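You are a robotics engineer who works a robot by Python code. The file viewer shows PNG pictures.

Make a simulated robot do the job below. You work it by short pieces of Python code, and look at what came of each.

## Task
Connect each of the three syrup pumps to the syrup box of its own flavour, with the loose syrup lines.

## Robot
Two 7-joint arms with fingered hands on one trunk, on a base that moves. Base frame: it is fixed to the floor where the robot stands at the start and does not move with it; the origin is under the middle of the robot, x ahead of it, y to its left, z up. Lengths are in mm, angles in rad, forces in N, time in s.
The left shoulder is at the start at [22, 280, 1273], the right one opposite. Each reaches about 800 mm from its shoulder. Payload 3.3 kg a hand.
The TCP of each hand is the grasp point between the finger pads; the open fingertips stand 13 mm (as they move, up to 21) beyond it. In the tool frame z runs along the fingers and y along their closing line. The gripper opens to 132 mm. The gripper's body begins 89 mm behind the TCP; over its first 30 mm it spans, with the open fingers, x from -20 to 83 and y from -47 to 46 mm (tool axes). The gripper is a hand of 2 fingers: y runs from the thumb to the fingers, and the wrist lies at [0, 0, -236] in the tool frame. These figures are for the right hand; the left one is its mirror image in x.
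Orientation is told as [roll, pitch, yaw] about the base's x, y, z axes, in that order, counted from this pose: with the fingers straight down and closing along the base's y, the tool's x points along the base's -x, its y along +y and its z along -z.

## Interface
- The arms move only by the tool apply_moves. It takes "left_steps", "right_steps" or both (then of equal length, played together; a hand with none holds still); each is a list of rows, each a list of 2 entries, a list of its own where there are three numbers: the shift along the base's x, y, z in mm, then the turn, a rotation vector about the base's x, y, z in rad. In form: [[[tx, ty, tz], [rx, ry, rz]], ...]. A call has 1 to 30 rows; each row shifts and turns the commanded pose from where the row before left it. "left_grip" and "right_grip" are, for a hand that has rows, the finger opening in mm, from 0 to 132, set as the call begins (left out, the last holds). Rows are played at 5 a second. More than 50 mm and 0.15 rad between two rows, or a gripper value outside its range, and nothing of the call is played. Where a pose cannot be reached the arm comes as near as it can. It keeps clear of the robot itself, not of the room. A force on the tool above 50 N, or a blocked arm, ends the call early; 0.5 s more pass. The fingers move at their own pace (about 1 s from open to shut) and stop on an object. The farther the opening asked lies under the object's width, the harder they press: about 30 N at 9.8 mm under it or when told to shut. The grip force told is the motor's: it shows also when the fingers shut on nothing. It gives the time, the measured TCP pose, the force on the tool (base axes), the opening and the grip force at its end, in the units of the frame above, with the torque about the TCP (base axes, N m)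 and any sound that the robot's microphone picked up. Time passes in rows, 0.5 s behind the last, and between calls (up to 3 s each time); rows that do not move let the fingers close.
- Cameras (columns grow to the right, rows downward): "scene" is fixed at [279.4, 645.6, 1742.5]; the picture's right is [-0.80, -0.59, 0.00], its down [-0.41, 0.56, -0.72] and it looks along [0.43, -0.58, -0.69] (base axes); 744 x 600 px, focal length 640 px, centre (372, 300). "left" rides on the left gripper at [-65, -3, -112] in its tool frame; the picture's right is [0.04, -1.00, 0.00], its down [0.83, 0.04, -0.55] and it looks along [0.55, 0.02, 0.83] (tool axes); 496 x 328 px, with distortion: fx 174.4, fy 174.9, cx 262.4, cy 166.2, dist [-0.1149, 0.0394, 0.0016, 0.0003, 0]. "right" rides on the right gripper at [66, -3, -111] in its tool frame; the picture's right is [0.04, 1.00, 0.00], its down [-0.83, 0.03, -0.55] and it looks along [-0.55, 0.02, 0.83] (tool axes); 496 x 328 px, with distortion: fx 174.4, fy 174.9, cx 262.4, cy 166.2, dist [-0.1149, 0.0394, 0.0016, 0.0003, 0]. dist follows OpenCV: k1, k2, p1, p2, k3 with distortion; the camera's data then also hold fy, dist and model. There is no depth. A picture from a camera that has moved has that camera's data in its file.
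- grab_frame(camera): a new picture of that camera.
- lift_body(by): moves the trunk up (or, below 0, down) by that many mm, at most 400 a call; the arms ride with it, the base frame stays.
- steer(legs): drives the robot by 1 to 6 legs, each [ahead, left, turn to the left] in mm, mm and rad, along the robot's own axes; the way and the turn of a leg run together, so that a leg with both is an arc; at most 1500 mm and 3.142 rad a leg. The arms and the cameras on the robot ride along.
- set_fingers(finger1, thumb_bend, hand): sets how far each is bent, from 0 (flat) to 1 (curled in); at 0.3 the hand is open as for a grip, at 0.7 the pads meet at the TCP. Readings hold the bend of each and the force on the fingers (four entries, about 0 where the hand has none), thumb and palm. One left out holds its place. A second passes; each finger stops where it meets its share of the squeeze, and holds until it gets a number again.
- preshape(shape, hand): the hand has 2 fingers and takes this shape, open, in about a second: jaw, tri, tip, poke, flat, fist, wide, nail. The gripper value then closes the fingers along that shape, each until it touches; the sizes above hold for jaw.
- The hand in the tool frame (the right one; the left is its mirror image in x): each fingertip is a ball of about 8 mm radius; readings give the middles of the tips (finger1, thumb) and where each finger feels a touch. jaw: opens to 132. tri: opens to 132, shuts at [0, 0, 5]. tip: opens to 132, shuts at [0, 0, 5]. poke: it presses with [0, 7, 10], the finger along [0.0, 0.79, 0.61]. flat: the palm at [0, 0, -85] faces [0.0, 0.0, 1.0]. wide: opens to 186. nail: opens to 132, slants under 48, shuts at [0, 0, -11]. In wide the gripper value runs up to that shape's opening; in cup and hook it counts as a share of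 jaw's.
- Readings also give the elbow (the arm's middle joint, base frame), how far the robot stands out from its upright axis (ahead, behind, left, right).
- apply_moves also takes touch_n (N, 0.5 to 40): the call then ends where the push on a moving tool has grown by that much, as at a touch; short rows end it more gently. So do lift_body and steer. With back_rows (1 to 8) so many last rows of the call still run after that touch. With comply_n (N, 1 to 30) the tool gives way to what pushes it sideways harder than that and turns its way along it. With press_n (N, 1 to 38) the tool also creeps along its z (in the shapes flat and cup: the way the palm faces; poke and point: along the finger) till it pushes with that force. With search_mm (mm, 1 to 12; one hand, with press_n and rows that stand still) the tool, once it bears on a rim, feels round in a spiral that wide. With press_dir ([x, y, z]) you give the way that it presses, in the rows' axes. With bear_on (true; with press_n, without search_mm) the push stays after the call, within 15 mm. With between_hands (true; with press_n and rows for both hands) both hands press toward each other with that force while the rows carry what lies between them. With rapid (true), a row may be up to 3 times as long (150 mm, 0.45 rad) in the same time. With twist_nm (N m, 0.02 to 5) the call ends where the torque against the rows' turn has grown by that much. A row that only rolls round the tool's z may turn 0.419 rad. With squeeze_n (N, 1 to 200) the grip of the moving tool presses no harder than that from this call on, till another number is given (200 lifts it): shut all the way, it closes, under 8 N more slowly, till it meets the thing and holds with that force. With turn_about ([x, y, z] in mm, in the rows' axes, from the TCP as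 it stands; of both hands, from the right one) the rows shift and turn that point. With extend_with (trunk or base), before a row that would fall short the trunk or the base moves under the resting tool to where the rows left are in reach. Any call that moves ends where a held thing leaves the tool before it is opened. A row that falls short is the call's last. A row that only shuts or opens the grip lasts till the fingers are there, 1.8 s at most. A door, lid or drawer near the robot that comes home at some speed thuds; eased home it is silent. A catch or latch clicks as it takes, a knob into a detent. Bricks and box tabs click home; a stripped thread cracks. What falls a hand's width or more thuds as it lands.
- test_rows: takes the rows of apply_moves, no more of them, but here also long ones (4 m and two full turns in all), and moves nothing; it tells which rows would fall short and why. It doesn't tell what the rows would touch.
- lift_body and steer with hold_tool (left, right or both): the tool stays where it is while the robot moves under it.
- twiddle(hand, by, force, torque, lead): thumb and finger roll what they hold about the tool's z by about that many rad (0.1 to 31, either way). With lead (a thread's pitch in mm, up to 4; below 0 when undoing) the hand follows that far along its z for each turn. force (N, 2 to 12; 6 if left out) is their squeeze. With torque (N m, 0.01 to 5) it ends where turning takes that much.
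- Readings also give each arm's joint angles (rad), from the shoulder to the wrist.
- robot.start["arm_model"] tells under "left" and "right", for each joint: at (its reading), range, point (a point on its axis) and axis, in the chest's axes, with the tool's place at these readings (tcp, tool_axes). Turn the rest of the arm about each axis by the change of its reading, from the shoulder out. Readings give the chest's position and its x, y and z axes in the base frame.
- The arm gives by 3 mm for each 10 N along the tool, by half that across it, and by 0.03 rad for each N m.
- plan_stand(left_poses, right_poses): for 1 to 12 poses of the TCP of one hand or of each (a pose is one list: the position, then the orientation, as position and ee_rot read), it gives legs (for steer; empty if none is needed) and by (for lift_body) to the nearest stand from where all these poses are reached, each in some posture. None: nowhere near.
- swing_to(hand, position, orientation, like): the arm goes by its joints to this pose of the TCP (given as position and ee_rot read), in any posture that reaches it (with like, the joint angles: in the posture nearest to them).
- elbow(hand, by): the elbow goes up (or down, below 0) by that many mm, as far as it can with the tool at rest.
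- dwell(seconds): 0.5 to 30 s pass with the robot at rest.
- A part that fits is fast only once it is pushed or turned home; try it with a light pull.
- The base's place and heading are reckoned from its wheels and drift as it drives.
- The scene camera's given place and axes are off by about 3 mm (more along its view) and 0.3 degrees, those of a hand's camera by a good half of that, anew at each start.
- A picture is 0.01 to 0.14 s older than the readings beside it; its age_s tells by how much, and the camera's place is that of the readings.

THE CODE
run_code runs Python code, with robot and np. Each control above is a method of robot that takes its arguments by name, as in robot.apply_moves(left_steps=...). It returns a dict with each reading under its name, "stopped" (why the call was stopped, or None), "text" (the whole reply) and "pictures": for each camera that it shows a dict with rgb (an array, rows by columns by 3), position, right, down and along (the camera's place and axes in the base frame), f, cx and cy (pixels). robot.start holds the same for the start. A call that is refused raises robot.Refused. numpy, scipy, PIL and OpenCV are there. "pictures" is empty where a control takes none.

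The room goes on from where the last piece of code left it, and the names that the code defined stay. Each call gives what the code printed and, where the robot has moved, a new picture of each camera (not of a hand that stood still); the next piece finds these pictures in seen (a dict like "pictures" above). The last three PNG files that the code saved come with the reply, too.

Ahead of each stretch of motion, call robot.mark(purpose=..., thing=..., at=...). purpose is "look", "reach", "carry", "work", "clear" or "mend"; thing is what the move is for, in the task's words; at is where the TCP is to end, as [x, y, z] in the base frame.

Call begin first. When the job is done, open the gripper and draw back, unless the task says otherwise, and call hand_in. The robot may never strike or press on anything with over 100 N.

Request:
begin()

```text
The code runs in /workdir/runs/start0.
time: 0.0
left_position: [338.6, 230.5, 1255.4]
left_ee_rot: [-0.001, 0.001, 0.002]
left_contact_force: [0.4, -0.4, -0.9]
left_wrist_torque: [0.0, 0.0, 0.0]
left_width: 131.9
left_gripper_force: 0.0
left_shape: jaw
left_bend: [0.3, 0.3]
left_finger forces: [0.1, 0.1, 0.1, 0.1, 0.0, 0.0]
left_fingertips: [[0.2, 74.4, 4.5], [-0.1, -75.1, 5.4]]
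left_joint angles: [2.698, 0.353, -2.128, 1.677, -1.461, 1.0, -2.068]
left_elbow: [160.1, 357.6, 1517.7]
right_position: [395.1, -108.0, 1288.4]
right_ee_rot: [-0.002, 0.002, 0.0]
right_contact_force: [-0.5, -0.2, 0.5]
right_wrist_torque: [-0.01, 0.01, -0.01]
right_width: 132.1
right_gripper_force: 0.0
right_shape: jaw
right_bend: [0.3, 0.3]
right_finger forces: [0.1, 0.0, 0.1, 0.1, 0.1, 0.1]
right_fingertips: [[-0.4, 74.2, 4.4], [0.4, -74.3, 5.4]]
right_joint angles: [2.679, -0.253, -2.539, 1.075, -1.18, 1.489, 1.037]
right_elbow: [166.1, -192.2, 1510.6]
trunk travel left (down, up): [-554.0, 206.0]
robot x, y, heading: [1.4, -0.7, 0.001]
stands out: [443.0, 280.0, 430.0, 342.0]
chest position: [6.1, 0.7, 1272.6]
chest axes: [[0.9999, 0.0, -0.0131], [0.0, 1.0, -0.0009], [0.0131, 0.0009, 0.9999]]
at 0 s; pictures: scene, right, left
```

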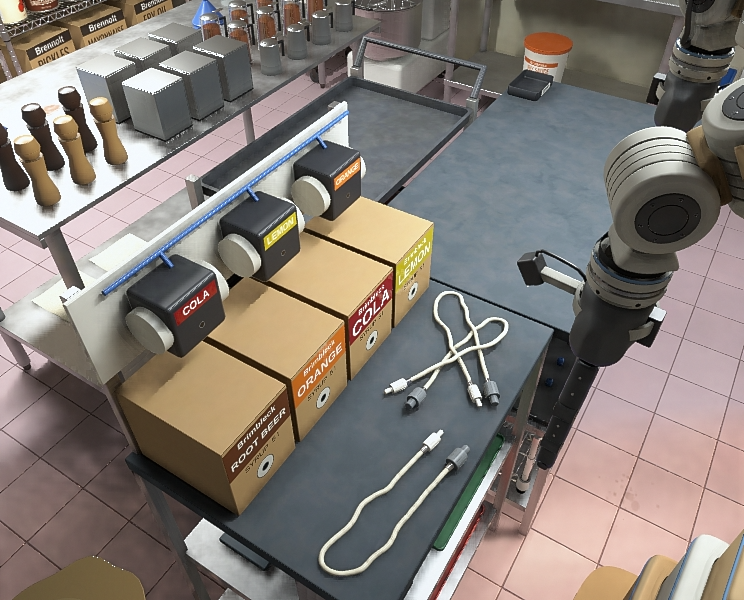

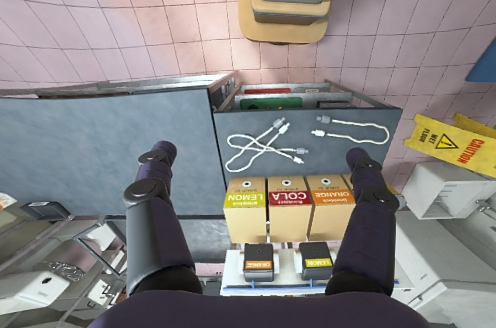

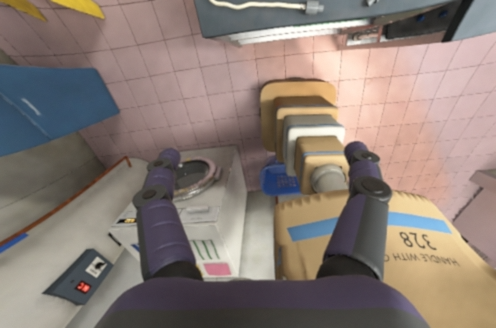

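```python
import numpy as np, cv2
from PIL import Image
s=robot.start
print(s.keys())
for k,v in s['pictures'].items():
    print(k,{a:(b if a!='rgb' else b.shape) for a,b in v.items()})
print(s['arm_model'])
def save(img,name,box=None,sc=3):
    im=Image.fromarray(img)
    if box: im=im.crop(box)
    im=im.resize((int(im.width*sc),int(im.height*sc)),Image.BICUBIC); im.save(name)
P0=s['pictures']
save(P0['scene']['rgb'],'a.png',(300,270,560,600),4)
save(P0['scene']['rgb'],'b.png',(90,110,450,530),3)
save(P0['right']['rgb'],'c.png',(200,90,420,310),5)
```

```text
dict_keys(['stopped', 'text', 'time', 'left_position', 'left_ee_rot', 'left_contact_force', 'left_wrist_torque', 'left_width', 'left_gripper_force', 'left_shape', 'left_bend', 'left_finger forces', 'left_fingertips', 'left_joint angles', 'left_elbow', 'right_position', 'right_ee_rot', 'right_contact_force', 'right_wrist_torque', 'right_width', 'right_gripper_force', 'right_shape', 'right_bend', 'right_finger forces', 'right_fingertips', 'right_joint angles', 'right_elbow', 'trunk travel left (down, up)', 'robot x, y, heading', 'stands out', 'chest position', 'chest axes', 'pictures', 'arm_model'])
scene {'position': array([ 279.4,  645.6, 1742.5]), 'right': array([-0.8043, -0.5942,  0.    ]), 'down': array([-0.4117,  0.5572, -0.7211]), 'along': array([ 0.4285, -0.58  , -0.6928]), 'f': 640.2, 'cx': 372.0, 'cy': 300.0, 'age_s': 0.106, 'rgb': (600, 744, 3)}
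right {'position': array([ 328.4, -110.6, 1398.9]), 'right': array([-0.0416,  0.9992, -0.0012]), 'down': array([0.8341, 0.0355, 0.5504]), 'along': array([ 0.55  ,  0.0219, -0.8348]), 'f': 174.4, 'cx': 262.4, 'cy': 166.2, 'fy': 174.9, 'dist': array([-0.1149,  0.0394,  0.0016,  0.0003,  0.    ]), 'model': 'radial', 'age_s': 0.042, 'rgb': (328, 496, 3)}
left {'position': array([ 405.2,  228.2, 1367.1]), 'right': array([-4.070e-02, -9.992e-01,  9.000e-04]), 'down': array([-0.8318,  0.0344,  0.554 ]), 'along': array([-0.5536,  0.0218, -0.8325]), 'f': 174.4, 'cx': 262.4, 'cy': 166.2, 'fy': 174.9, 'dist': array([-0.1149,  0.0394,  0.0016,  0.0003,  0.    ]), 'model': 'radial', 'age_s': 0.037, 'rgb': (328, 496, 3)}
{'left': {'at': [2.69776, 0.35256, -2.12703, 1.67796, -1.46119, 0.9992, -2.06769], 'range': [[-1.15192, 2.96706], [-0.40143, 2.56563], [-2.56563, 2.56563], [0.03491, 2.51327], [-1.46608, 1.46608], [-2.00713, 2.00713], [-3.00197, 3.00197]], 'point': [[15.9, 213.1, 1.1], [15.9, 279.1, 1.2], [50.9, 309.2, 75.3], [149.6, 356.9, 249.6], [272.8, 200.0, 263.4], [325.7, 228.4, 225.9], [326.5, 228.5, 170.9]], 'axis': [[0.0, -1.0, -0.0009], [-0.9045, -0.0004, 0.4265], [-0.4003, -0.3446, -0.8491], [0.6904, 0.496, -0.5267], [-0.4624, -0.2574, -0.8485], [-0.4776, 0.8786, -0.0063], [-0.0152, -0.0011, 0.9999]], 'slides': [False, False, False, False, False, False, False], 'tcp': [329.3, 228.7, -10.4], 'tool_axes': [[-0.9999, -0.001, -0.0152], [-0.001, 1.0, 0.0011], [0.0152, 0.0011, -0.9999]]}, 'right': {'at': [2.67856, -0.25237, -2.53893, 1.0746, -1.17897, 1.48824, 1.03655], 'range': [[-1.15192, 2.96706], [-0.40143, 2.56563], [-2.56563, 2.56563], [0.03491, 2.51327], [-1.46608, 1.46608], [-2.00713, 2.00713], [-3.00197, 3.00197]], 'point': [[16.0, -215.3, 0.7], [16.0, -281.3, 0.7], [53.5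, -259.6, 76.5], [160.2, -193.3, 239.5], [320.0, -75.3, 263.9], [380.7, -111.3, 258.9], [381.5, -111.2, 203.9]], 'axis': [[0.0, -1.0, -0.0009], [0.8961, 0.0004, -0.4439], [0.4298, 0.249, 0.8679], [-0.5993, 0.7977, 0.0679], [0.0564, -0.0426, 0.9975], [0.5092, 0.8606, 0.008], [0.0147, 0.0005, -0.9999]], 'slides': [False, False, False, False, False, False, False], 'tcp': [384.2, -111.1, 22.6], 'tool_axes': [[-0.9999, 0.0, -0.0147], [0.0, 1.0, 0.0005], [0.0147, 0.0005, -0.9999]]}}
at 0 s; pictures: a.png, b.png, c.png
```

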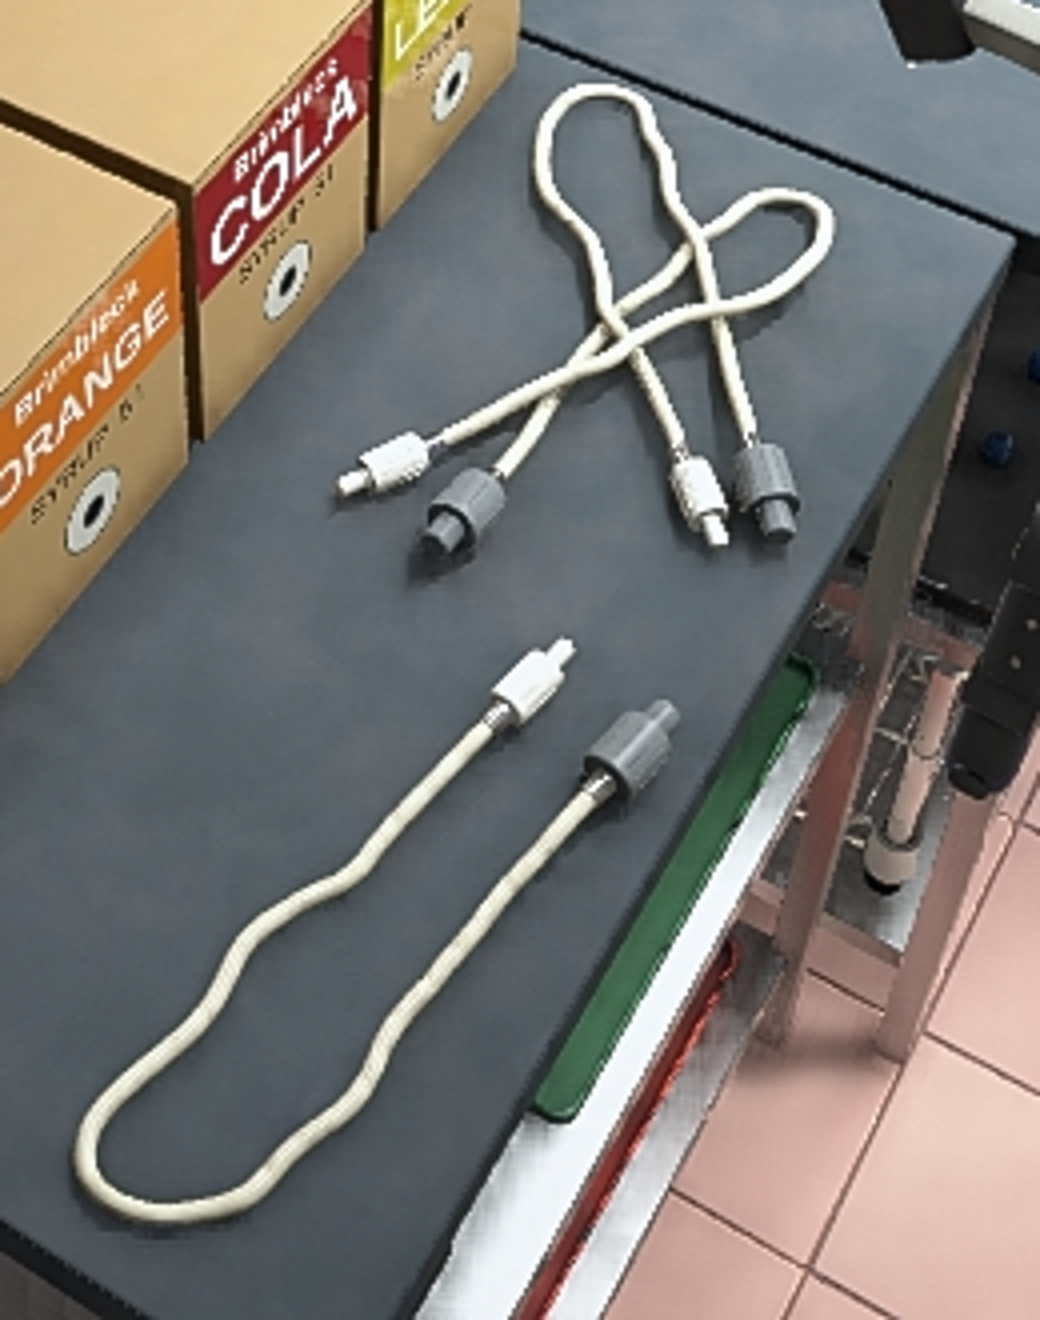

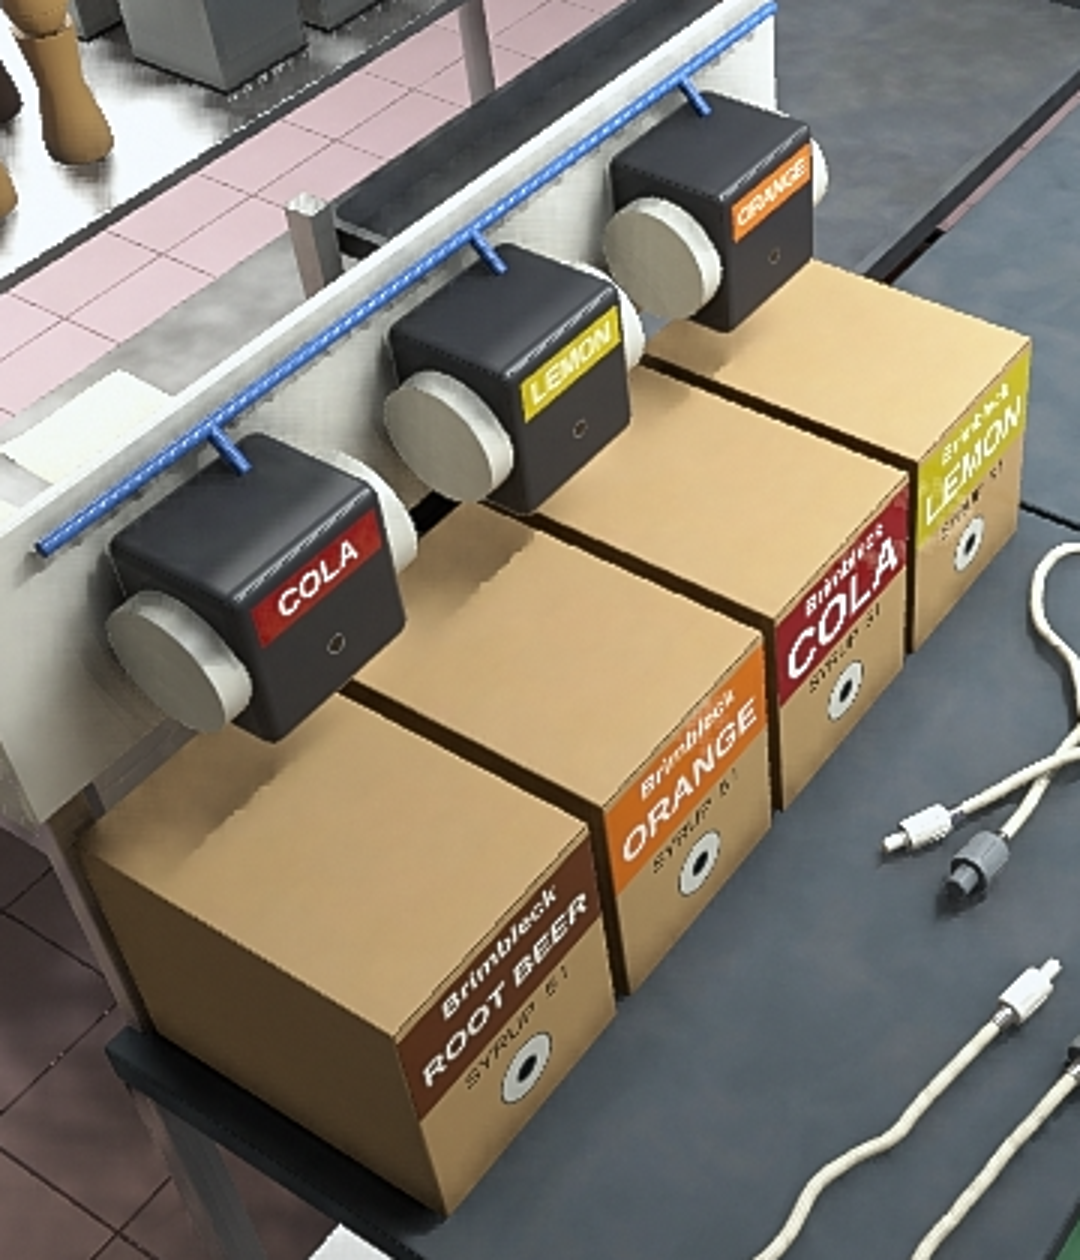

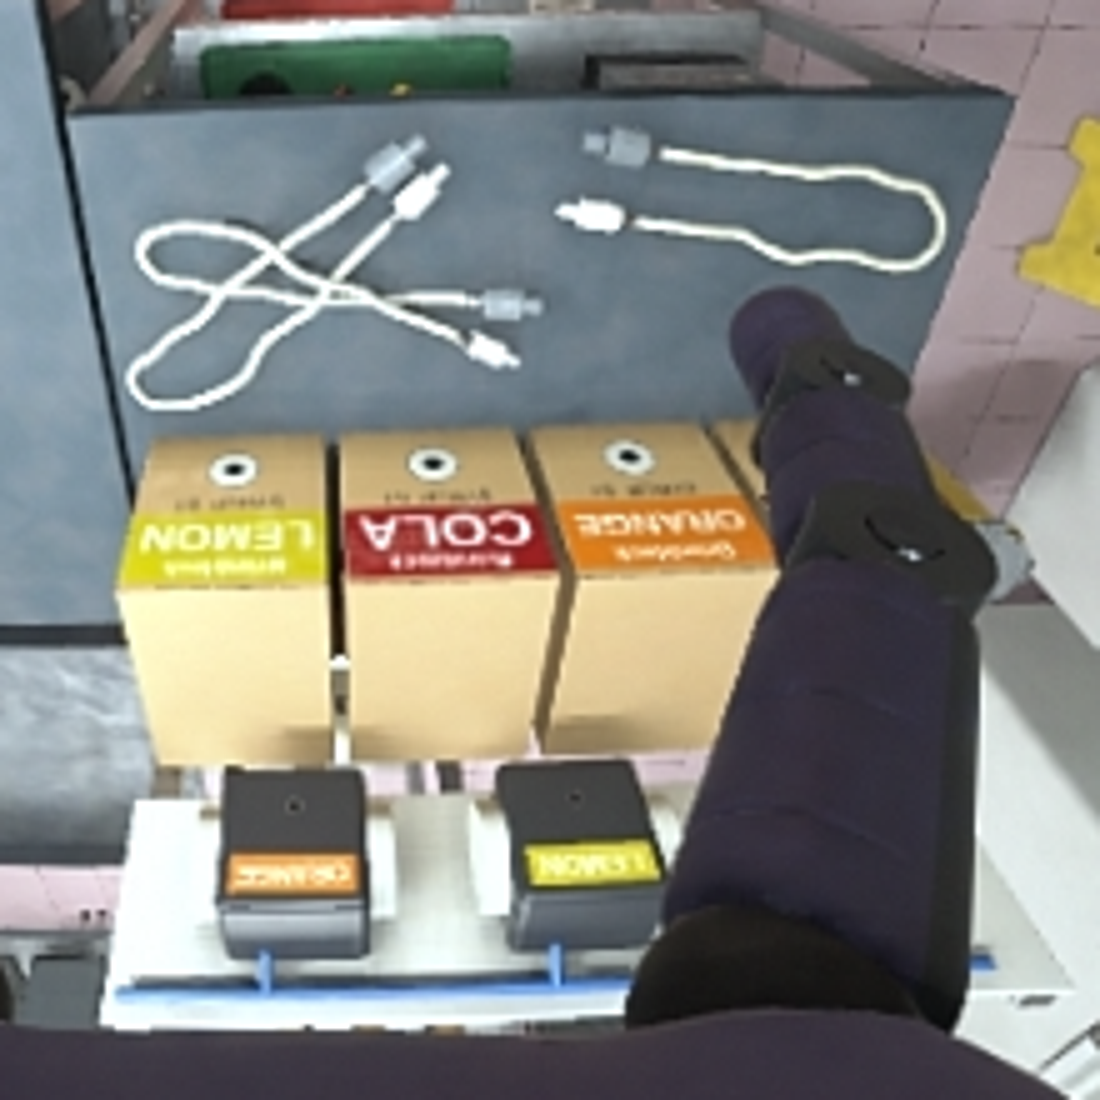

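```python
from scipy.spatial.transform import Rotation as Rot
np.set_printoptions(precision=1,suppress=True,linewidth=160)
def Kof(c):
    return np.array([[c['f'],0,c['cx']],[0,c.get('fy',c['f']),c['cy']],[0,0,1.]]), np.array(c.get('dist',np.zeros(5)),float)
def Rc(c): return np.array([c['right'],c['down'],c['along']],float)
def ray(c,uv):
    K,d=Kof(c)
    p=cv2.undistortPointsIter(np.array([[uv]],float),K,d,None,None,(cv2.TERM_CRITERIA_COUNT|cv2.TERM_CRITERIA_EPS,100,1e-9))[0,0]
    v=Rc(c).T@np.array([p[0],p[1],1]); return np.array(c['position'],float),v/np.linalg.norm(v)
def proj(c,X):
    K,d=Kof(c); X=np.atleast_2d(np.array(X,float))
    q=(X-np.array(c['position']))@Rc(c).T
    return cv2.projectPoints(q,np.zeros(3),np.zeros(3),K,d)[0][:,0,:]
def tri(obs):
    A=np.zeros((3,3));b=np.zeros(3);rs=[]
    for c,uv in obs:
        o,v=ray(c,uv);M=np.eye(3)-np.outer(v,v);A+=M;b+=M@o;rs.append((o,M))
    X=np.linalg.solve(A,b);return X,np.array([np.linalg.norm(M@(X-o)) for o,M in rs])
def onpl(c,uv,ax,val):
    o,v=ray(c,uv);return o+v*(val-o[ax])/v[ax]
S=P0['scene'];Rr=P0['right']
A=lambda u,v:(300+u/4-.5,270+v/4-.5)
B=lambda u,v:(90+u/3-.5,110+v/3-.5)
C=lambda u,v:(200+u/5-.5,90+v/5-.5)
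pts={'box lemon':(B(968,545),C(233,469)),'box cola':(B(845,689),C(433,463)),'box orange':(B(699,863),C(629,456)),
'pump orange':(B(774,256),C(294,804)),'pump lemon':(B(580,428),C(574,797)),
'w1 body':(A(528,683),C(602,215)),'g1 body':(A(627,752),C(629,147)),'w1 tip':(A(568,646),C(557,211)),'g1 tip':(A(669,708),C(585,143)),
'w2 body':(A(396,461),C(491,349)),'g2 body':(A(466,505),C(503,304)),'w3 body':(A(699,487),C(417,197)),'g3 body':(A(768,479),C(388,167)),
'table corner':(A(1016,237),C(70,114)),'lemon box tr':(B(1030,340),C(118,590)),'lemon box tl':(B(919,462),C(329,583)),'cola tl':(B(776,617),C(559,573)),
'cola tr':(B(908,473),C(346,577)),'lemon bl':(B(916,651),C(322,433)),'cola bl':(B(783,808),C(513,428)),'lemon back r':(B(813,260),C(157,765))}
for k,(a,b) in pts.items():
    print(k,*tri([(S,a),(Rr,b)]))
```

```text
box lemon [ 771.  -158.6  860.7] [3.6 3.6]
box cola [756.3  -1.1 864.5] [4.4 4.4]
box orange [744.1 155.  863.2] [4.2 4.2]
pump orange [ 886.6 -103.  1075.7] [3.7 3.7]
pump lemon [ 871.    86.9 1076.7] [3. 3.]
w1 body [556.1  99.1 834.3] [4.5 4.5]
g1 body [504.8 105.5 839.1] [4.3 4.3]
w1 tip [556.1  68.7 827.3] [3. 3.]
g1 tip [503.4  75.8 837. ] [3.1 3.1]
w2 body [667.3  36.5 835.2] [3.9 3.9]
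g2 body [627.8  39.2 836.7] [4. 4.]
w3 body [549.9 -32.3 834.7] [4.7 4.7]
g3 body [528.1 -54.  835.8] [3.7 3.7]
table corner [ 504.4 -268.3  824.5] [5.3 5.3]
lemon box tr [ 776.6 -227.6  987.5] [3.1 3.1]
lemon box tl [763.4 -84.4 988.1] [4.1 4.1]
cola tl [750.6  70.2 987.7] [5.1 5.1]
cola tr [762.6 -73.4 985.3] [5.9 5.9]
lemon bl [762.3 -88.  821.9] [4.4 4.4]
cola bl [750.6  69.7 822.6] [4.8 4.8]
lemon back r [ 938.  -205.4 1006.3] [5.9 5.9]
at 0 s; pictures: none, as the robot has not moved
```

```python
fr=[robot.grab_frame(camera='scene') for i in range(6)]
print(fr[0].keys()); 
Sav=np.mean([f['pictures']['scene']['rgb'].astype(float) for f in fr],0).astype(np.uint8)
save(Sav,'a.png',(375,280,520,420),8)
save(Sav,'b.png',(410,420,490,480),12)
save(Sav,'c.png',(500,230,700,490),4)
```

```text
dict_keys(['stopped', 'text', 'taken', 'pictures'])
at 0 s; pictures: a.png, b.png, c.png
```

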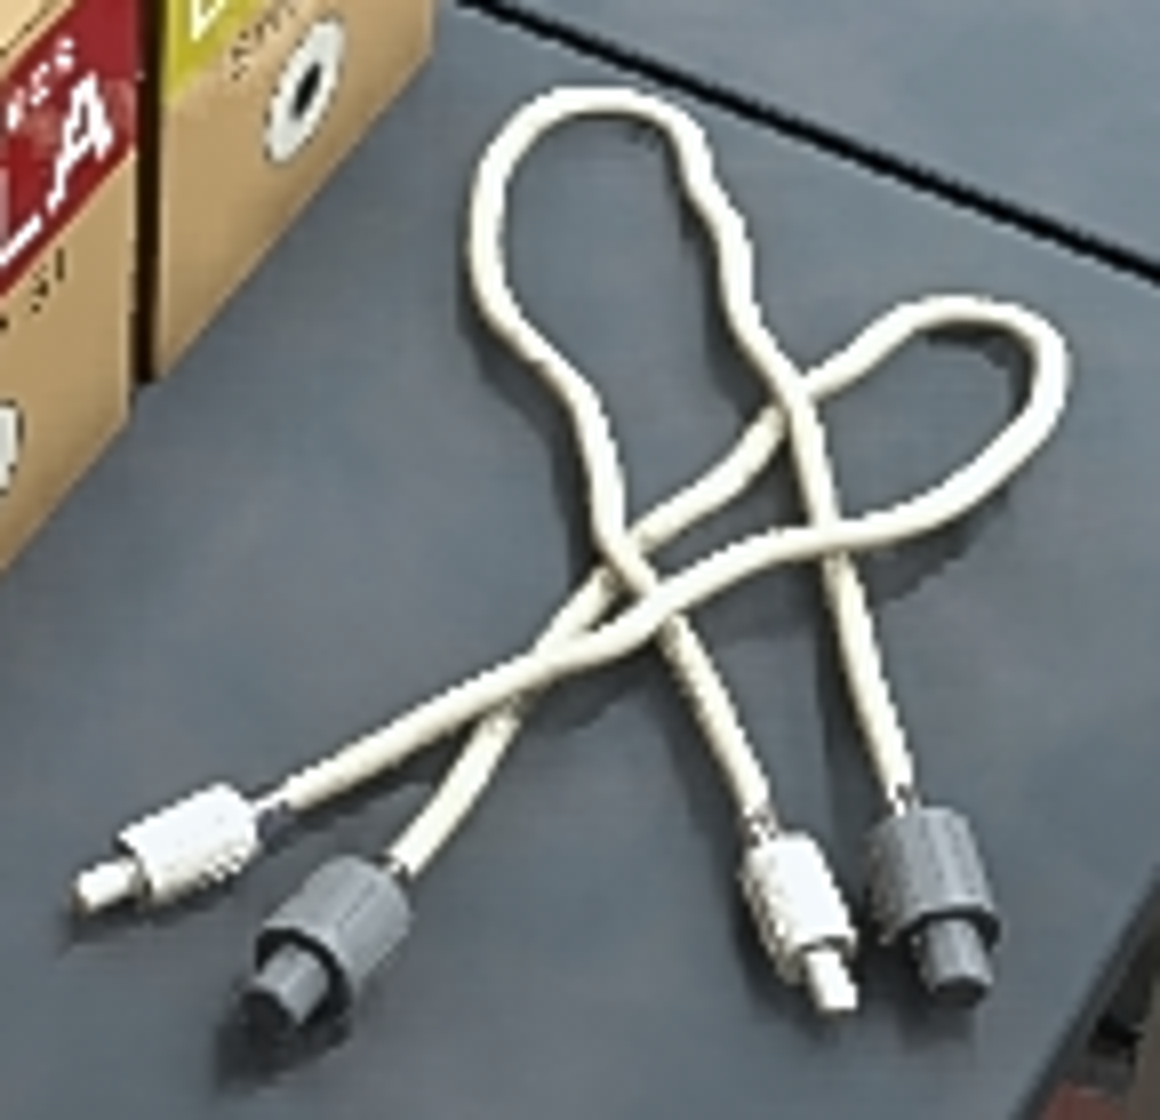

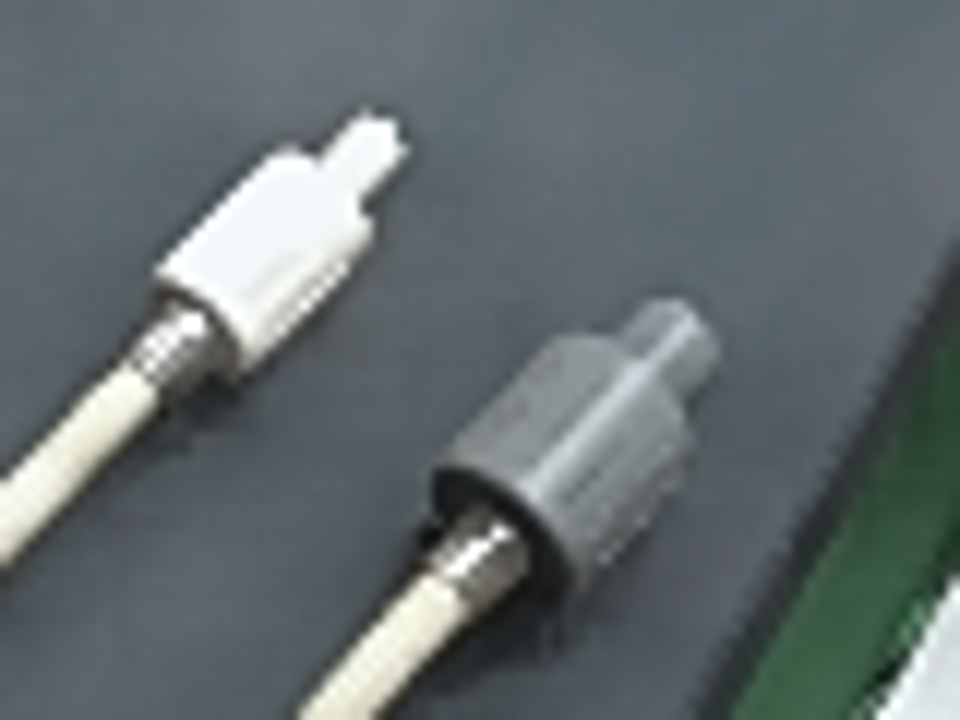

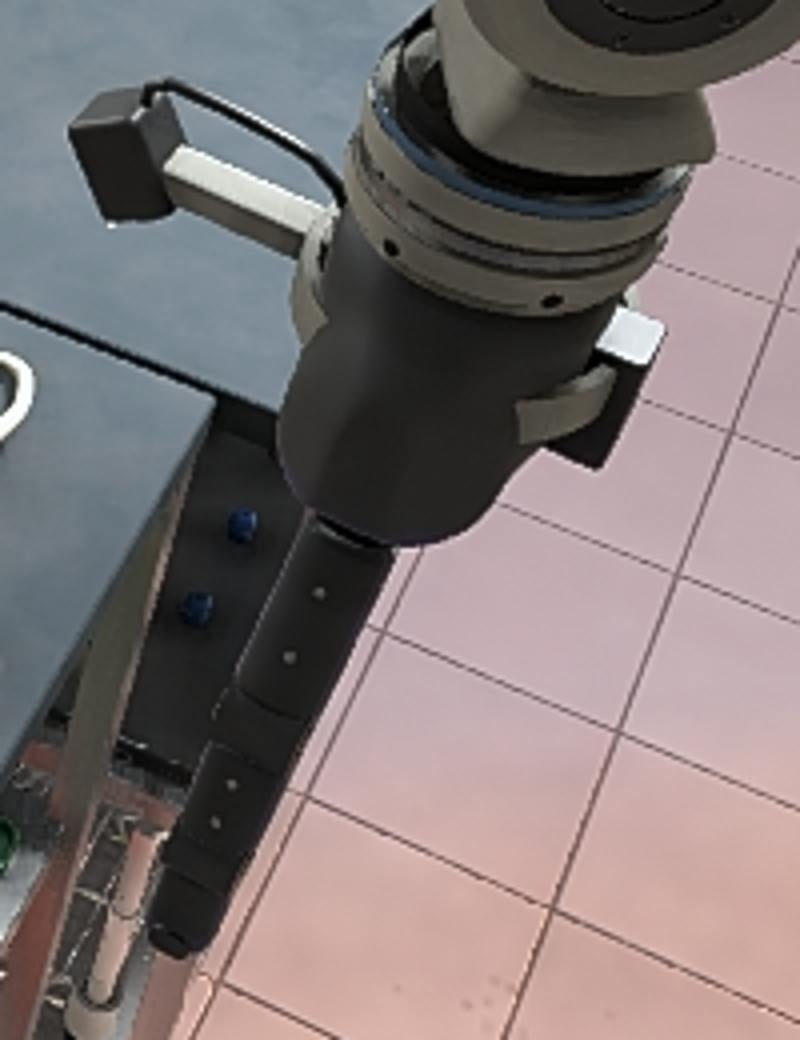

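```python
D=lambda u,v:(375+u/8-.5,280+v/8-.5)
def plen(pp,f,z=828):
    X=np.array([onpl(S,f(*p),2,z) for p in pp]);return np.linalg.norm(np.diff(X,axis=0),axis=1).sum(),X
l1=[(505,712),(430,790),(350,880),(260,925),(200,1020),(105,1105),(86,1165),(110,1200),(190,1215),(255,1195),(290,1150),(365,1085),(395,1020),(510,880),(605,780)]
l2=[(255,820),(400,740),(530,670),(620,640),(680,595),(760,550),(930,515),(1030,420),(1052,360),(1010,318),(940,310),(860,360),(790,410),(735,475),(640,535),(560,630),(480,760),(385,880)]
l3=[(770,845),(710,710),(660,610),(605,530),(590,410),(540,355),(490,290),(487,190),(530,120),(600,100),(680,120),(725,230),(745,320),(800,400),(835,560),(860,680),(910,815)]
for l,f in((l1,A),(l2,D),(l3,D)):
    L,X=plen(l,f);print(round(L),X[:,:2].round().tolist())
for n,uv in dict(basefl=(240,30),basef=(285,43),basefr=(325,38)).items():
    print(n,[onpl(Rr,uv,2,z) for z in (0,150,300)])
for n,uv in dict(t1=(214,112),t2=(403,108),t3=(209,86),t4=(100,92)).items():
    print(n,onpl(Rr,uv,2,822))
print('cola pump',[onpl(S,B(336,643),2,z) for z in (1076,)], onpl(S,B(580,428),2,1076),onpl(S,B(774,256),2,1076))
print('boxes',[onpl(S,B(*p),2,863) for p in ((526,1068),(699,863),(845,689),(968,545))])
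E=lambda u,v:(410+u/12-.5,420+v/12-.5)
for n,(a,b,z) in dict(w1=(E(205,320),E(385,130),831),g1=(E(505,535),E(685,325),835),w2=(D(250,822),D(85,895),831),g2=(D(375,890),D(270,1005),835),w3=(D(775,850),D(838,1000),831),g3=(D(915,830),D(962,985),835)).items():
    p,q=onpl(S,a,2,z),onpl(S,b,2,z);d=q-p;print(n,p,q,np.linalg.norm(d).round(1),np.degrees(np.arctan2(d[1],d[0])).round(1))
save(Rr['rgb'],'a.png',(180,0,420,130),4)
save(P0['left']['rgb'],'b.png',(180,0,496,230),3)
```

```text
548 [[563.0, 112.0], [567.0, 161.0], [570.0, 213.0], [587.0, 249.0], [581.0, 294.0], [589.0, 341.0], [581.0, 362.0], [566.0, 367.0], [539.0, 354.0], [525.0, 335.0], [524.0, 314.0], [517.0, 278.0], [522.0, 250.0], [519.0, 175.0], [512.0, 115.0]]
528 [[667.0, 16.0], [653.0, -23.0], [640.0, -59.0], [628.0, -80.0], [624.0, -100.0], [616.0, -124.0], [589.0, -158.0], [584.0, -200.0], [590.0, -221.0], [605.0, -228.0], [620.0, -220.0], [628.0, -193.0], [633.0, -168.0], [633.0, -141.0], [642.0, -111.0], [641.0, -74.0], [635.0, -29.0], [634.0, 13.0]]
528 [[569.0, -47.0], [600.0, -74.0], [625.0, -93.0], [649.0, -107.0], [673.0, -139.0], [693.0, -148.0], [715.0, -159.0], [735.0, -190.0], [740.0, -218.0], [729.0, -236.0], [708.0, -241.0], [678.0, -213.0], [658.0, -188.0], [633.0, -172.0], [600.0, -132.0], [577.0, -102.0], [548.0, -74.0]]
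basefl [array([ 177.2, -267.6,    0. ]), array([ 193.4, -250.7,  150. ]), array([ 209.7, -233.9,  300. ])]
basef [array([240.2,  37.9,   0. ]), array([249.7,  22. , 150. ]), array([259.1,   6.1, 300. ])]
basefr [array([193.2, 306.5,   0. ]), array([207.7, 261.8, 150. ]), array([222.2, 217.1, 300. ])]
t1 [ 498.6 -266.5  822. ]
t2 [447.7 378.4 822. ]
t3 [ 416.  -274.9  822. ]
t4 [ 436.5 -645.8  822. ]
cola pump [array([ 860.4,  274.2, 1076. ])] [ 875.3   83.5 1076. ] [ 890.9 -107.3 1076. ]
boxes [array([736.3, 309. , 863. ]), array([748.8, 152.8, 863. ]), array([762.,  -5., 863.]), array([ 773.6, -159.3,  863. ])]
w1 [562.1 110.4 831. ] [558.7  69.  831. ] 41.6 -94.7
g1 [510.  117.1 835. ] [507.3  74.2 835. ] 43.1 -93.6
w2 [666.1  19.2 831. ] [684.   58.4 831. ] 43.0 65.3
g2 [631.1  21.4 835. ] [632.2  61.5 835. ] 40.1 88.4
w3 [566.4 -44.4 831. ] [534.2 -16.3 831. ] 42.7 138.8
g3 [542.6 -65.1 835. ] [513.2 -33.1 835. ] 43.4 132.6
at 0 s; pictures: a.png, b.png
```

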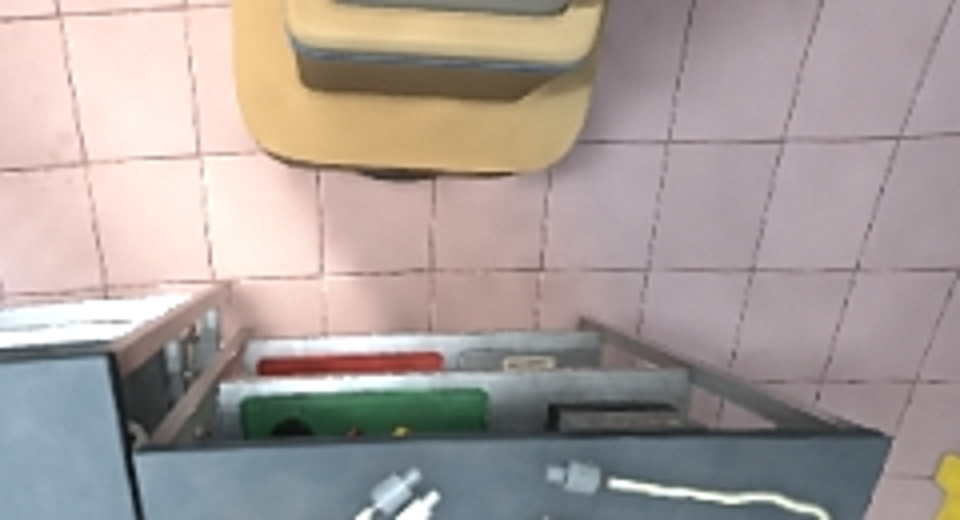

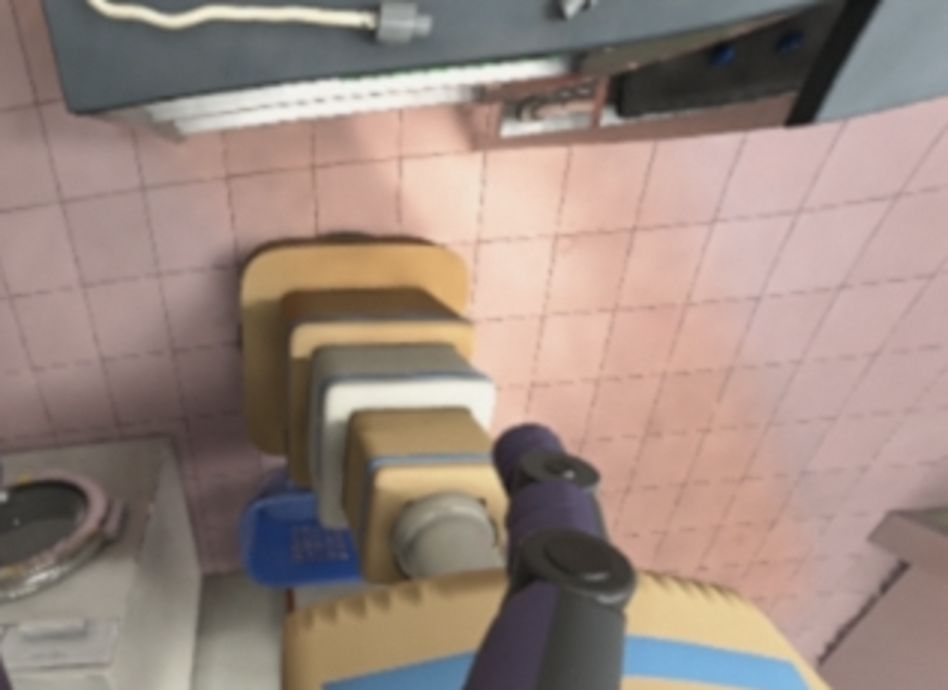

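```python
from scipy.optimize import least_squares
AM=s['arm_model']
def fk(h,q,full=False):
    m=AM[h];R=np.eye(3);t=np.zeros(3);pp=[]
    for i in range(7):
        a=np.array(m['axis'][i],float);a/=np.linalg.norm(a);p=np.array(m['point'][i])
        pp.append(R@p+t)
        Ri=Rot.from_rotvec(a*(q[i]-m['at'][i])).as_matrix()
        t=R@(p-Ri@p)+t;R=R@Ri
    P=R@np.array(m['tcp'])+t;T=R@np.array(m['tool_axes']).T
    return (P,T,pp) if full else (P,T)
R0=np.diag([-1.,1,-1])
def e2R(e): return Rot.from_euler('xyz',e).as_matrix()@R0
def R2e(R): return Rot.from_matrix(R@R0.T).as_euler('xyz')
def Rz(a): return Rot.from_euler('z',a).as_matrix()
def toolR(h,yaw,tilt):
    # plug tip points along yaw; hand leans back by tilt; camera on the hose side
    R=Rz(yaw)@Rot.from_euler('y',-tilt).as_matrix()
    return R@R0 if h=='right' else R@Rz(np.pi)@R0
def ik(h,P,R,chest,q0,w=0.02):
    lo,hi=np.array(AM[h]['range']).T
    mid=(lo+hi)/2
    def f(q):
        p,T=fk(h,q)
        return np.r_[(p+chest-P)/100,Rot.from_matrix(T@R.T).as_rotvec(),w*0.3*((q-mid)/(hi-lo)*2)**3]
    r=least_squares(f,np.clip(q0,lo+.01,hi-.01),bounds=(lo,hi),max_nfev=60)
    e=f(r.x);return r.x,np.linalg.norm(e[:3])*100,np.linalg.norm(e[3:6]),np.min(np.minimum(r.x-lo,hi-r.x))
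YAW=0.082;T30=np.radians(30)
d=np.radians
poses={'w2':('right',(670,32,840),d(65)),'pO':('right',(872,-106,1085),YAW),'g3':('right',(530,-54,842),d(133)),'bC':('right',(740,-4,870),YAW),
'w3':('right',(552,-32,840),d(138)),'pC':('right',(840,273,1085),YAW),'pCl':('left',(840,273,1085),YAW),'g2':('right',(630,37,842),d(88)),'bO':('right',(728,152,870),YAW),
'g1':('left',(507,104,842),d(-94)),'bL':('left',(752,-160,870),YAW),'g1r':('right',(507,104,842),d(-94)),'bLr':('right',(752,-160,870),YAW),'w1':('left',(558,98,840),d(-94)),'pL':('left',(855,84,1085),YAW)}
qs={'right':[np.array(AM['right']['at']),np.array([1.0,0.6,-1,1.3,0,0.8,0]),np.array([1.5,1.2,-1.5,1.3,0,1.0,0])],'left':[np.array(AM['left']['at']),np.array([1.0,0.6,-1,1.3,0,0.8,0]),np.array([1.5,1.2,-1.5,1.3,-1,1.0,1])]}
np.set_printoptions(precision=2)
for ch in [(136,30,1273),(136,30,1150)]:
    print(ch)
    for k,(h,P,y) in poses.items():
        rs=[ik(h,np.array(P),toolR(h,y,T30),np.array(ch),q0) for q0 in qs[h]]
        r=min(rs,key=lambda r:r[1]+100*r[2]-r[3])
        print(k,h,r[0],round(r[1],1),round(r[2],3),round(r[3],2),fk(h,r[0],True)[2][3].round()+ch)
```

```text
(136, 30, 1273)
w2 right [ 1.29 -0.19 -2.13  0.45 -0.54  0.44 -0.14] 0.0 0.0 0.22 [ 419. -174. 1182.]
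pO right [ 1.44 -0.21 -0.11  0.2   0.   -0.91 -1.41] 12.8 0.219 0.17 [ 438. -188. 1266.]
g3 right [ 1.39 -0.02 -2.21  0.71 -0.89  0.85 -1.37] 0.0 0.0 0.35 [ 435. -222. 1206.]
bC right [ 1.06 -0.38 -0.52  0.24 -0.02 -0.86 -0.99] 0.1 0.001 0.02 [ 396. -131. 1165.]
w3 right [ 1.33 -0.21 -2.57  0.4  -0.55  1.18 -1.16] 0.8 0.022 0.0 [ 420. -175. 1184.]
pC right [ 1.35 -0.4  -1.39  0.47 -0.24 -0.31  0.14] 97.7 0.777 0.0 [ 404. -112. 1223.]
pCl left [ 1.73 -0.07 -2.57  0.29 -0.69  0.61  0.97] 4.2 0.102 0.0 [ 441.  274. 1298.]
g2 right [ 1.31 -0.19 -2.29  0.45 -0.46  0.71 -0.36] 0.0 0.0 0.21 [ 420. -174. 1185.]
bO right [ 0.98 -0.4  -1.12  0.41 -0.21 -0.58 -0.3 ] 29.7 0.347 0.0 [ 374. -114. 1141.]
g1 left [ 1.27  0.44 -1.81  1.5  -0.76  0.07 -0.63] 0.0 0.0 0.71 [ 413.  409. 1188.]
bL left [ 1.   -0.4  -1.35  0.43 -0.16 -0.4   0.05] 72.6 0.582 0.0 [ 372.  170. 1140.]
g1r right [ 0.58 -0.4  -1.02  1.05 -0.07 -1.69  1.11] 19.8 0.472 0.0 [ 306. -115. 1066.]
bLr right [ 1.11  0.17 -1.06  0.7  -0.8  -0.65 -0.1 ] 0.0 0.0 0.57 [ 419. -277. 1157.]
w1 left [ 1.23  0.31 -1.67  1.15 -0.9   0.18 -0.83] 0.0 0.0 0.57 [ 421.  371. 1176.]
pL left [ 1.43 -0.34 -0.3   0.2  -0.   -0.91 -1.05] 15.8 0.269 0.06 [ 425.  204. 1264.]
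(136, 30, 1150)
w2 right [ 1.52  0.01 -1.71  0.85 -0.92  0.19 -0.22] 0.0 0.0 0.41 [ 443. -227. 1132.]
pO right [ 1.88 -0.18 -2.57  0.27 -0.55  0.64  1.03] 14.3 0.317 0.0 [ 429. -183. 1216.]
g3 right [ 1.7   0.14 -2.08  1.11 -0.99  0.83 -1.21] 0.0 0.0 0.48 [ 443. -267. 1175.]
bC right [ 1.23 -0.22 -0.65  0.61 -0.82 -1.16 -0.23] 0.0 0.0 0.18 [ 424. -171. 1078.]
w3 right [ 1.7  -0.09 -2.34  0.81 -0.83  1.12 -1.23] 0.0 0.0 0.23 [ 440. -206. 1168.]
pC right [ 1.55 -0.4  -1.35  0.49 -0.33 -0.31  0.23] 85.3 0.86 0.0 [ 409. -112. 1152.]
pCl left [ 1.7  -0.07 -0.07  0.2  -0.   -1.29 -1.41] 4.4 0.096 0.17 [ 436.  287. 1216.]
g2 right [ 1.57 -0.01 -1.85  0.83 -0.91  0.49 -0.52] 0.0 0.0 0.39 [ 443. -221. 1144.]
bO right [ 1.17 -0.4  -0.93  0.59 -0.48 -0.9  -0.2 ] 13.9 0.279 0.0 [ 398. -117. 1067.]
g1 left [ 1.56  0.52 -1.74  1.76 -0.92  0.16 -0.37] 0.0 0.0 0.55 [ 418.  430. 1143.]
bL left [ 1.18 -0.4  -1.21  0.57 -0.34 -0.61  0.1 ] 40.9 0.573 0.0 [ 394.  171. 1062.]
g1r right [ 0.73 -0.4  -1.12  1.33  0.37 -2.01  0.75] 18.6 0.518 0.0 [ 335. -114.  968.]
bLr right [ 1.71  0.21 -2.    1.03 -0.92 -0.05  0.81] 0.0 0.0 0.55 [ 441. -287. 1180.]
w1 left [ 1.56  0.41 -1.76  1.47 -0.93  0.29 -0.51] 0.0 0.0 0.54 [ 431.  398. 1145.]
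pL left [ 1.65 -0.35 -0.2   0.2  -0.   -1.06 -1.1 ] 16.2 0.312 0.05 [ 421.  205. 1200.]
at 0 s; pictures: none, as the robot has not moved
```

```python
import time
TL=d(35)
posesR={'w2':((670,32,840),d(65)),'pO':((880,-106,1085),YAW),'g3':((530,-54,842),d(133)),'bC':((745,-4,870),YAW),
'w3':((552,-32,840),d(138)),'pC':((848,273,1085),YAW),'g2':((630,37,842),d(88)),'bO':((732,152,870),YAW),
'g1':((507,104,842),d(-94)),'bL':((757,-160,870),YAW),'w1':((558,98,840),d(-94)),'pL':((864,84,1085),YAW)}
def basepoly(bx,by,a):
    P=[]
    for cx,cy,a0 in ((1,1,0),(-1,1,90),(-1,-1,180),(1,-1,270)):
        for t in np.radians(np.linspace(a0,a0+90,7)): P.append([cx*185+90*np.cos(t),cy*170+90*np.sin(t)])
    return np.array(P)@Rz(a)[:2,:2].T+[bx,by]
def bxmax(by,a,cl=40):
    P=basepoly(0,by,a); lim=np.where(P[:,1]<-240,414,478-0.079*P[:,1]); return np.min(lim-P[:,0])-cl
def evalstand(bx,by,a,z,tilt=TL,pr=False):
    out=[]
    for k,(P,y) in posesR.items():
        Pl=Rz(-a)@(np.array(P)-[bx,by,0])
        rs=[ik('right',Pl,toolR('right',y-a,tilt),np.array([6,0,z]),q0) for q0 in ([1.5,.3,-1.7,1.0,-.7,.3,0.],[1.2,.3,-.8,1.0,-.7,-.8,0.5])]
        r=min(rs,key=lambda r:r[1]+100*r[2]-r[3]);out.append(r[3] if r[1]<1 and r[2]<.01 else -r[1]/100-r[2])
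        if pr: print(k,r[0],round(r[1],1),round(r[2],3),round(r[3],2),(Rz(a)@(fk('right',r[0],True)[2][3]+[6,0,z])+[bx,by,0]).round())
    return np.array(out)
t0=time.time()
for a in (0.3,0.6,0.85):
  for by in (180,280):
    for z in (1200,):
        bx=bxmax(by,a);print(a,by,z,round(bx),evalstand(bx,by,a,z),round(time.time()-t0))
```

```text
0.3 180 1200 115 [ 0.65  0.52  0.35  0.46  0.37 -0.26  0.58  0.56 -0.88  0.61 -0.06  0.49] 5
0.3 280 1200 107 [ 0.64  0.44  0.23  0.55  0.11  0.21  0.53  0.41 -0.22  0.68 -0.03  0.43] 10
0.6 180 1200 88 [ 0.72  0.19  0.24  0.45  0.25  0.47  0.69  0.31 -0.33  0.8  -0.16  0.23] 16
0.6 280 1200 80 [ 0.87  0.43  0.04  0.71  0.12  0.22  0.84  0.37 -0.42  0.81 -0.23  0.21] 21
0.85 180 1200 82 [0.57 0.26 0.66 0.46 0.71 0.16 0.62 0.22 0.1  0.53 0.03 0.04] 28
0.85 280 1200 74 [0.64 0.22 0.66 0.57 0.74 0.13 0.64 0.42 0.04 0.53 0.   0.  ] 33
at 0 s; pictures: none, as the robot has not moved
```

```python
allR=dict(posesR)
posesR={k:allR[k] for k in ('w2','pO','g3','bC','w3','pC','g2','bO')}
for a in (0.2,0.35,0.5):
  for by in (230,300):
    for z in (1170,1230):
        bx=bxmax(by,a,35);e=evalstand(bx,by,a,z);print(a,by,z,round(bx),e,round(e.min(),2))
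L0=P0['left']
for n,uv in dict(wash=(238,146),wash2=(130,158),blue=(118,115),blue2=(100,70),sign=(105,15),pan=(262,170)).items(): print(n,onpl(L0,uv,2,0))
for n,uv in dict(sign=(405,145),sign2=(418,115),blue=(468,78)).items(): print(n,onpl(Rr,uv,2,0))
```

```text
0.2 230 1170 130 [ 0.6   0.46  0.31  0.45  0.24 -0.2   0.53  0.45] -0.2
0.2 230 1230 130 [ 0.66  0.44  0.37  0.58  0.28 -0.17  0.58  0.54] -0.17
0.2 300 1170 125 [ 0.57 -0.05  0.08  0.5   0.   -0.05  0.48  0.4 ] -0.05
0.2 300 1230 125 [0.65 0.18 0.16 0.68 0.01 0.2  0.55 0.48] 0.01
0.35 230 1170 110 [ 0.61  0.5   0.24  0.43  0.28 -0.07  0.52  0.35] -0.07
0.35 230 1230 110 [ 0.71  0.58  0.33  0.6   0.36 -0.02  0.6   0.41] -0.02
0.35 300 1170 105 [0.59 0.4  0.11 0.5  0.01 0.45 0.46 0.38] 0.01
0.35 300 1230 105 [0.7  0.49 0.24 0.69 0.11 0.5  0.56 0.47] 0.11
0.5 230 1170 96 [0.69 0.32 0.1  0.42 0.18 0.48 0.54 0.32] 0.1
0.5 230 1230 96 [0.82 0.28 0.29 0.64 0.31 0.51 0.67 0.39] 0.28
0.5 300 1170 90 [0.76 0.48 0.4  0.53 0.05 0.31 0.47 0.34] 0.05
0.5 300 1230 90 [0.88 0.55 0.23 0.76 0.21 0.26 0.64 0.48] 0.21
wash [-282.78  469.35   -0.  ]
wash2 [-354.01 1539.56    0.  ]
blue [  62.08 1452.42    0.  ]
blue2 [ 394.21 1421.46   -0.  ]
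sign [ 678.99 1207.21    0.  ]
pan [-547.19  269.59    0.  ]
sign [ 951.25 1262.8     0.  ]
sign2 [ 665.42 1239.54    0.  ]
blue [ 376.2  1458.01    0.  ]
at 0 s; pictures: none, as the robot has not moved
```

```python
def grab(cam,n=4):
    fr=[robot.grab_frame(camera=cam)['pictures'][cam] for i in range(n)]
    c=dict(fr[-1]);c['rgb']=np.mean([f['rgb'].astype(float) for f in fr],0).round().astype(np.uint8);return c
S0=grab('scene',6);R00=grab('right',6)
for z in (1273,1230): print(z,evalstand(96,230,.5,z,pr=True))
def legto(cur,tgt):
    # leg (arc, constant body twist) from cur (x,y,a) to tgt
    dl=(Rz(-cur[2])@np.array([tgt[0]-cur[0],tgt[1]-cur[1],0]))[:2];th=tgt[2]-cur[2]
    if abs(th)<1e-4: return [dl[0],dl[1],0.]
    V=np.array([[np.sin(th),-(1-np.cos(th))],[1-np.cos(th),np.sin(th)]])/th
    v=np.linalg.solve(V,dl);return [float(v[0]),float(v[1]),float(th)]
leg=legto([1.4,-.7,.001],[92,230,.5]);print(leg)
robot.mark(purpose='reach',thing='white plug of the top syrup line',at=[670,32,840])
r=robot.steer(legs=[leg]);print(r['text'])
```

```text
w2 [ 0.57  1.28 -1.07  1.5  -0.56  0.12 -0.57] 0.0 0.0 0.9 [ 441. -212. 1191.]
pO [ 1.07  0.76  0.41  0.81 -1.08 -1.35 -0.88] 0.0 0.0 0.39 [ 518.  -98. 1199.]
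g3 [ 1.21  1.24 -1.88  1.23 -1.07  0.69 -1.85] 0.0 0.0 0.4 [ 474. -188. 1223.]
bC [ 0.92  1.21 -1.34  1.64 -0.67 -0.63  0.54] 0.0 0.0 0.8 [ 470. -185. 1200.]
w3 [ 1.31  1.08 -2.05  1.08 -1.07  0.79 -1.9 ] 0.0 0.0 0.4 [ 500. -148. 1220.]
pC [ 1.42  0.18 -0.52  0.53 -0.85 -1.21 -0.18] 0.0 0.0 0.49 [ 523.   98. 1256.]
g2 [ 0.75  1.26 -1.23  1.4  -0.74  0.35 -0.94] 0.0 0.0 0.73 [ 454. -201. 1196.]
bO [ 1.21  0.76 -1.6   1.51 -0.93 -0.78  0.96] 0.0 0.0 0.54 [ 526.  -60. 1191.]
1273 [0.9  0.39 0.4  0.8  0.4  0.49 0.73 0.54]
w2 [ 0.63  1.37 -1.04  1.62 -0.64  0.11 -0.49] 0.0 0.0 0.82 [ 437. -223. 1172.]
pO [ 1.25  0.8   0.31  0.71 -1.17 -1.38 -0.8 ] 0.0 0.0 0.3 [ 524. -101. 1194.]
g3 [ 1.4   1.32 -1.94  1.35 -1.18  0.67 -1.82] 0.0 0.0 0.29 [ 465. -203. 1204.]
bC [ 1.09  1.26 -1.4   1.73 -0.83 -0.61  0.66] 0.0 0.0 0.64 [ 471. -191. 1181.]
w3 [ 1.49  1.16 -2.1   1.22 -1.16  0.76 -1.87] 0.0 0.0 0.31 [ 495. -165. 1205.]
pC [ 1.44  0.15 -0.36  0.57 -0.76 -1.37 -0.36] 0.0 0.0 0.54 [ 522.  102. 1221.]
g2 [ 0.86  1.35 -1.26  1.52 -0.8   0.35 -0.86] 0.0 0.0 0.67 [ 449. -214. 1178.]
bO [ 1.37  0.77 -1.68  1.6  -1.07 -0.72  1.12] 0.0 0.0 0.39 [ 534.  -60. 1182.]
1230 [0.82 0.3  0.29 0.64 0.31 0.54 0.67 0.39]
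[146.4750591521862, 203.14189748073358, 0.499]
time: 2.3
left_position: [270.3, 600.5, 1255.1]
left_ee_rot: [-0.004, 0.004, 0.512]
left_contact_force: [0.4, 0.3, -0.2]
left_wrist_torque: [-0.01, 0.0, -0.03]
left_width: 131.9
left_gripper_force: 0.1
left_shape: jaw
left_bend: [0.3, 0.3]
left_finger forces: [0.0, 0.0, 0.0, 0.0, 0.0, 0.0]
left_fingertips: [[0.2, 74.4, 4.5], [-0.1, -75.1, 5.4]]
left_joint angles: [2.697, 0.353, -2.128, 1.677, -1.461, 1.0, -2.068]
left_elbow: [51.1, 621.8, 1521.4]
right_position: [484.6, 331.6, 1289.0]
right_ee_rot: [-0.002, 0.003, 0.512]
right_contact_force: [0.2, 0.2, -0.6]
right_wrist_torque: [-0.02, -0.02, 0.04]
right_width: 132.1
right_gripper_force: 0.0
right_shape: jaw
right_bend: [0.3, 0.3]
right_finger forces: [0.1, 0.0, 0.0, 0.1, 0.1, 0.0]
right_fingertips: [[-0.4, 74.2, 4.4], [0.4, -74.3, 5.4]]
right_joint angles: [2.677, -0.258, -2.546, 1.07, -1.173, 1.496, 1.037]
right_elbow: [328.2, 149.3, 1507.7]
trunk travel left (down, up): [-554.0, 206.0]
robot x, y, heading: [86.4, 233.7, 0.513]
stands out: [444.0, 298.0, 431.0, 342.0]
chest position: [92.2, 237.1, 1271.3]
chest axes: [[0.8729, 0.4877, -0.0135], [-0.4877, 0.873, -0.0016], [0.011, 0.008, 0.9999]]
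at 2 s; pictures: scene, right, left
```

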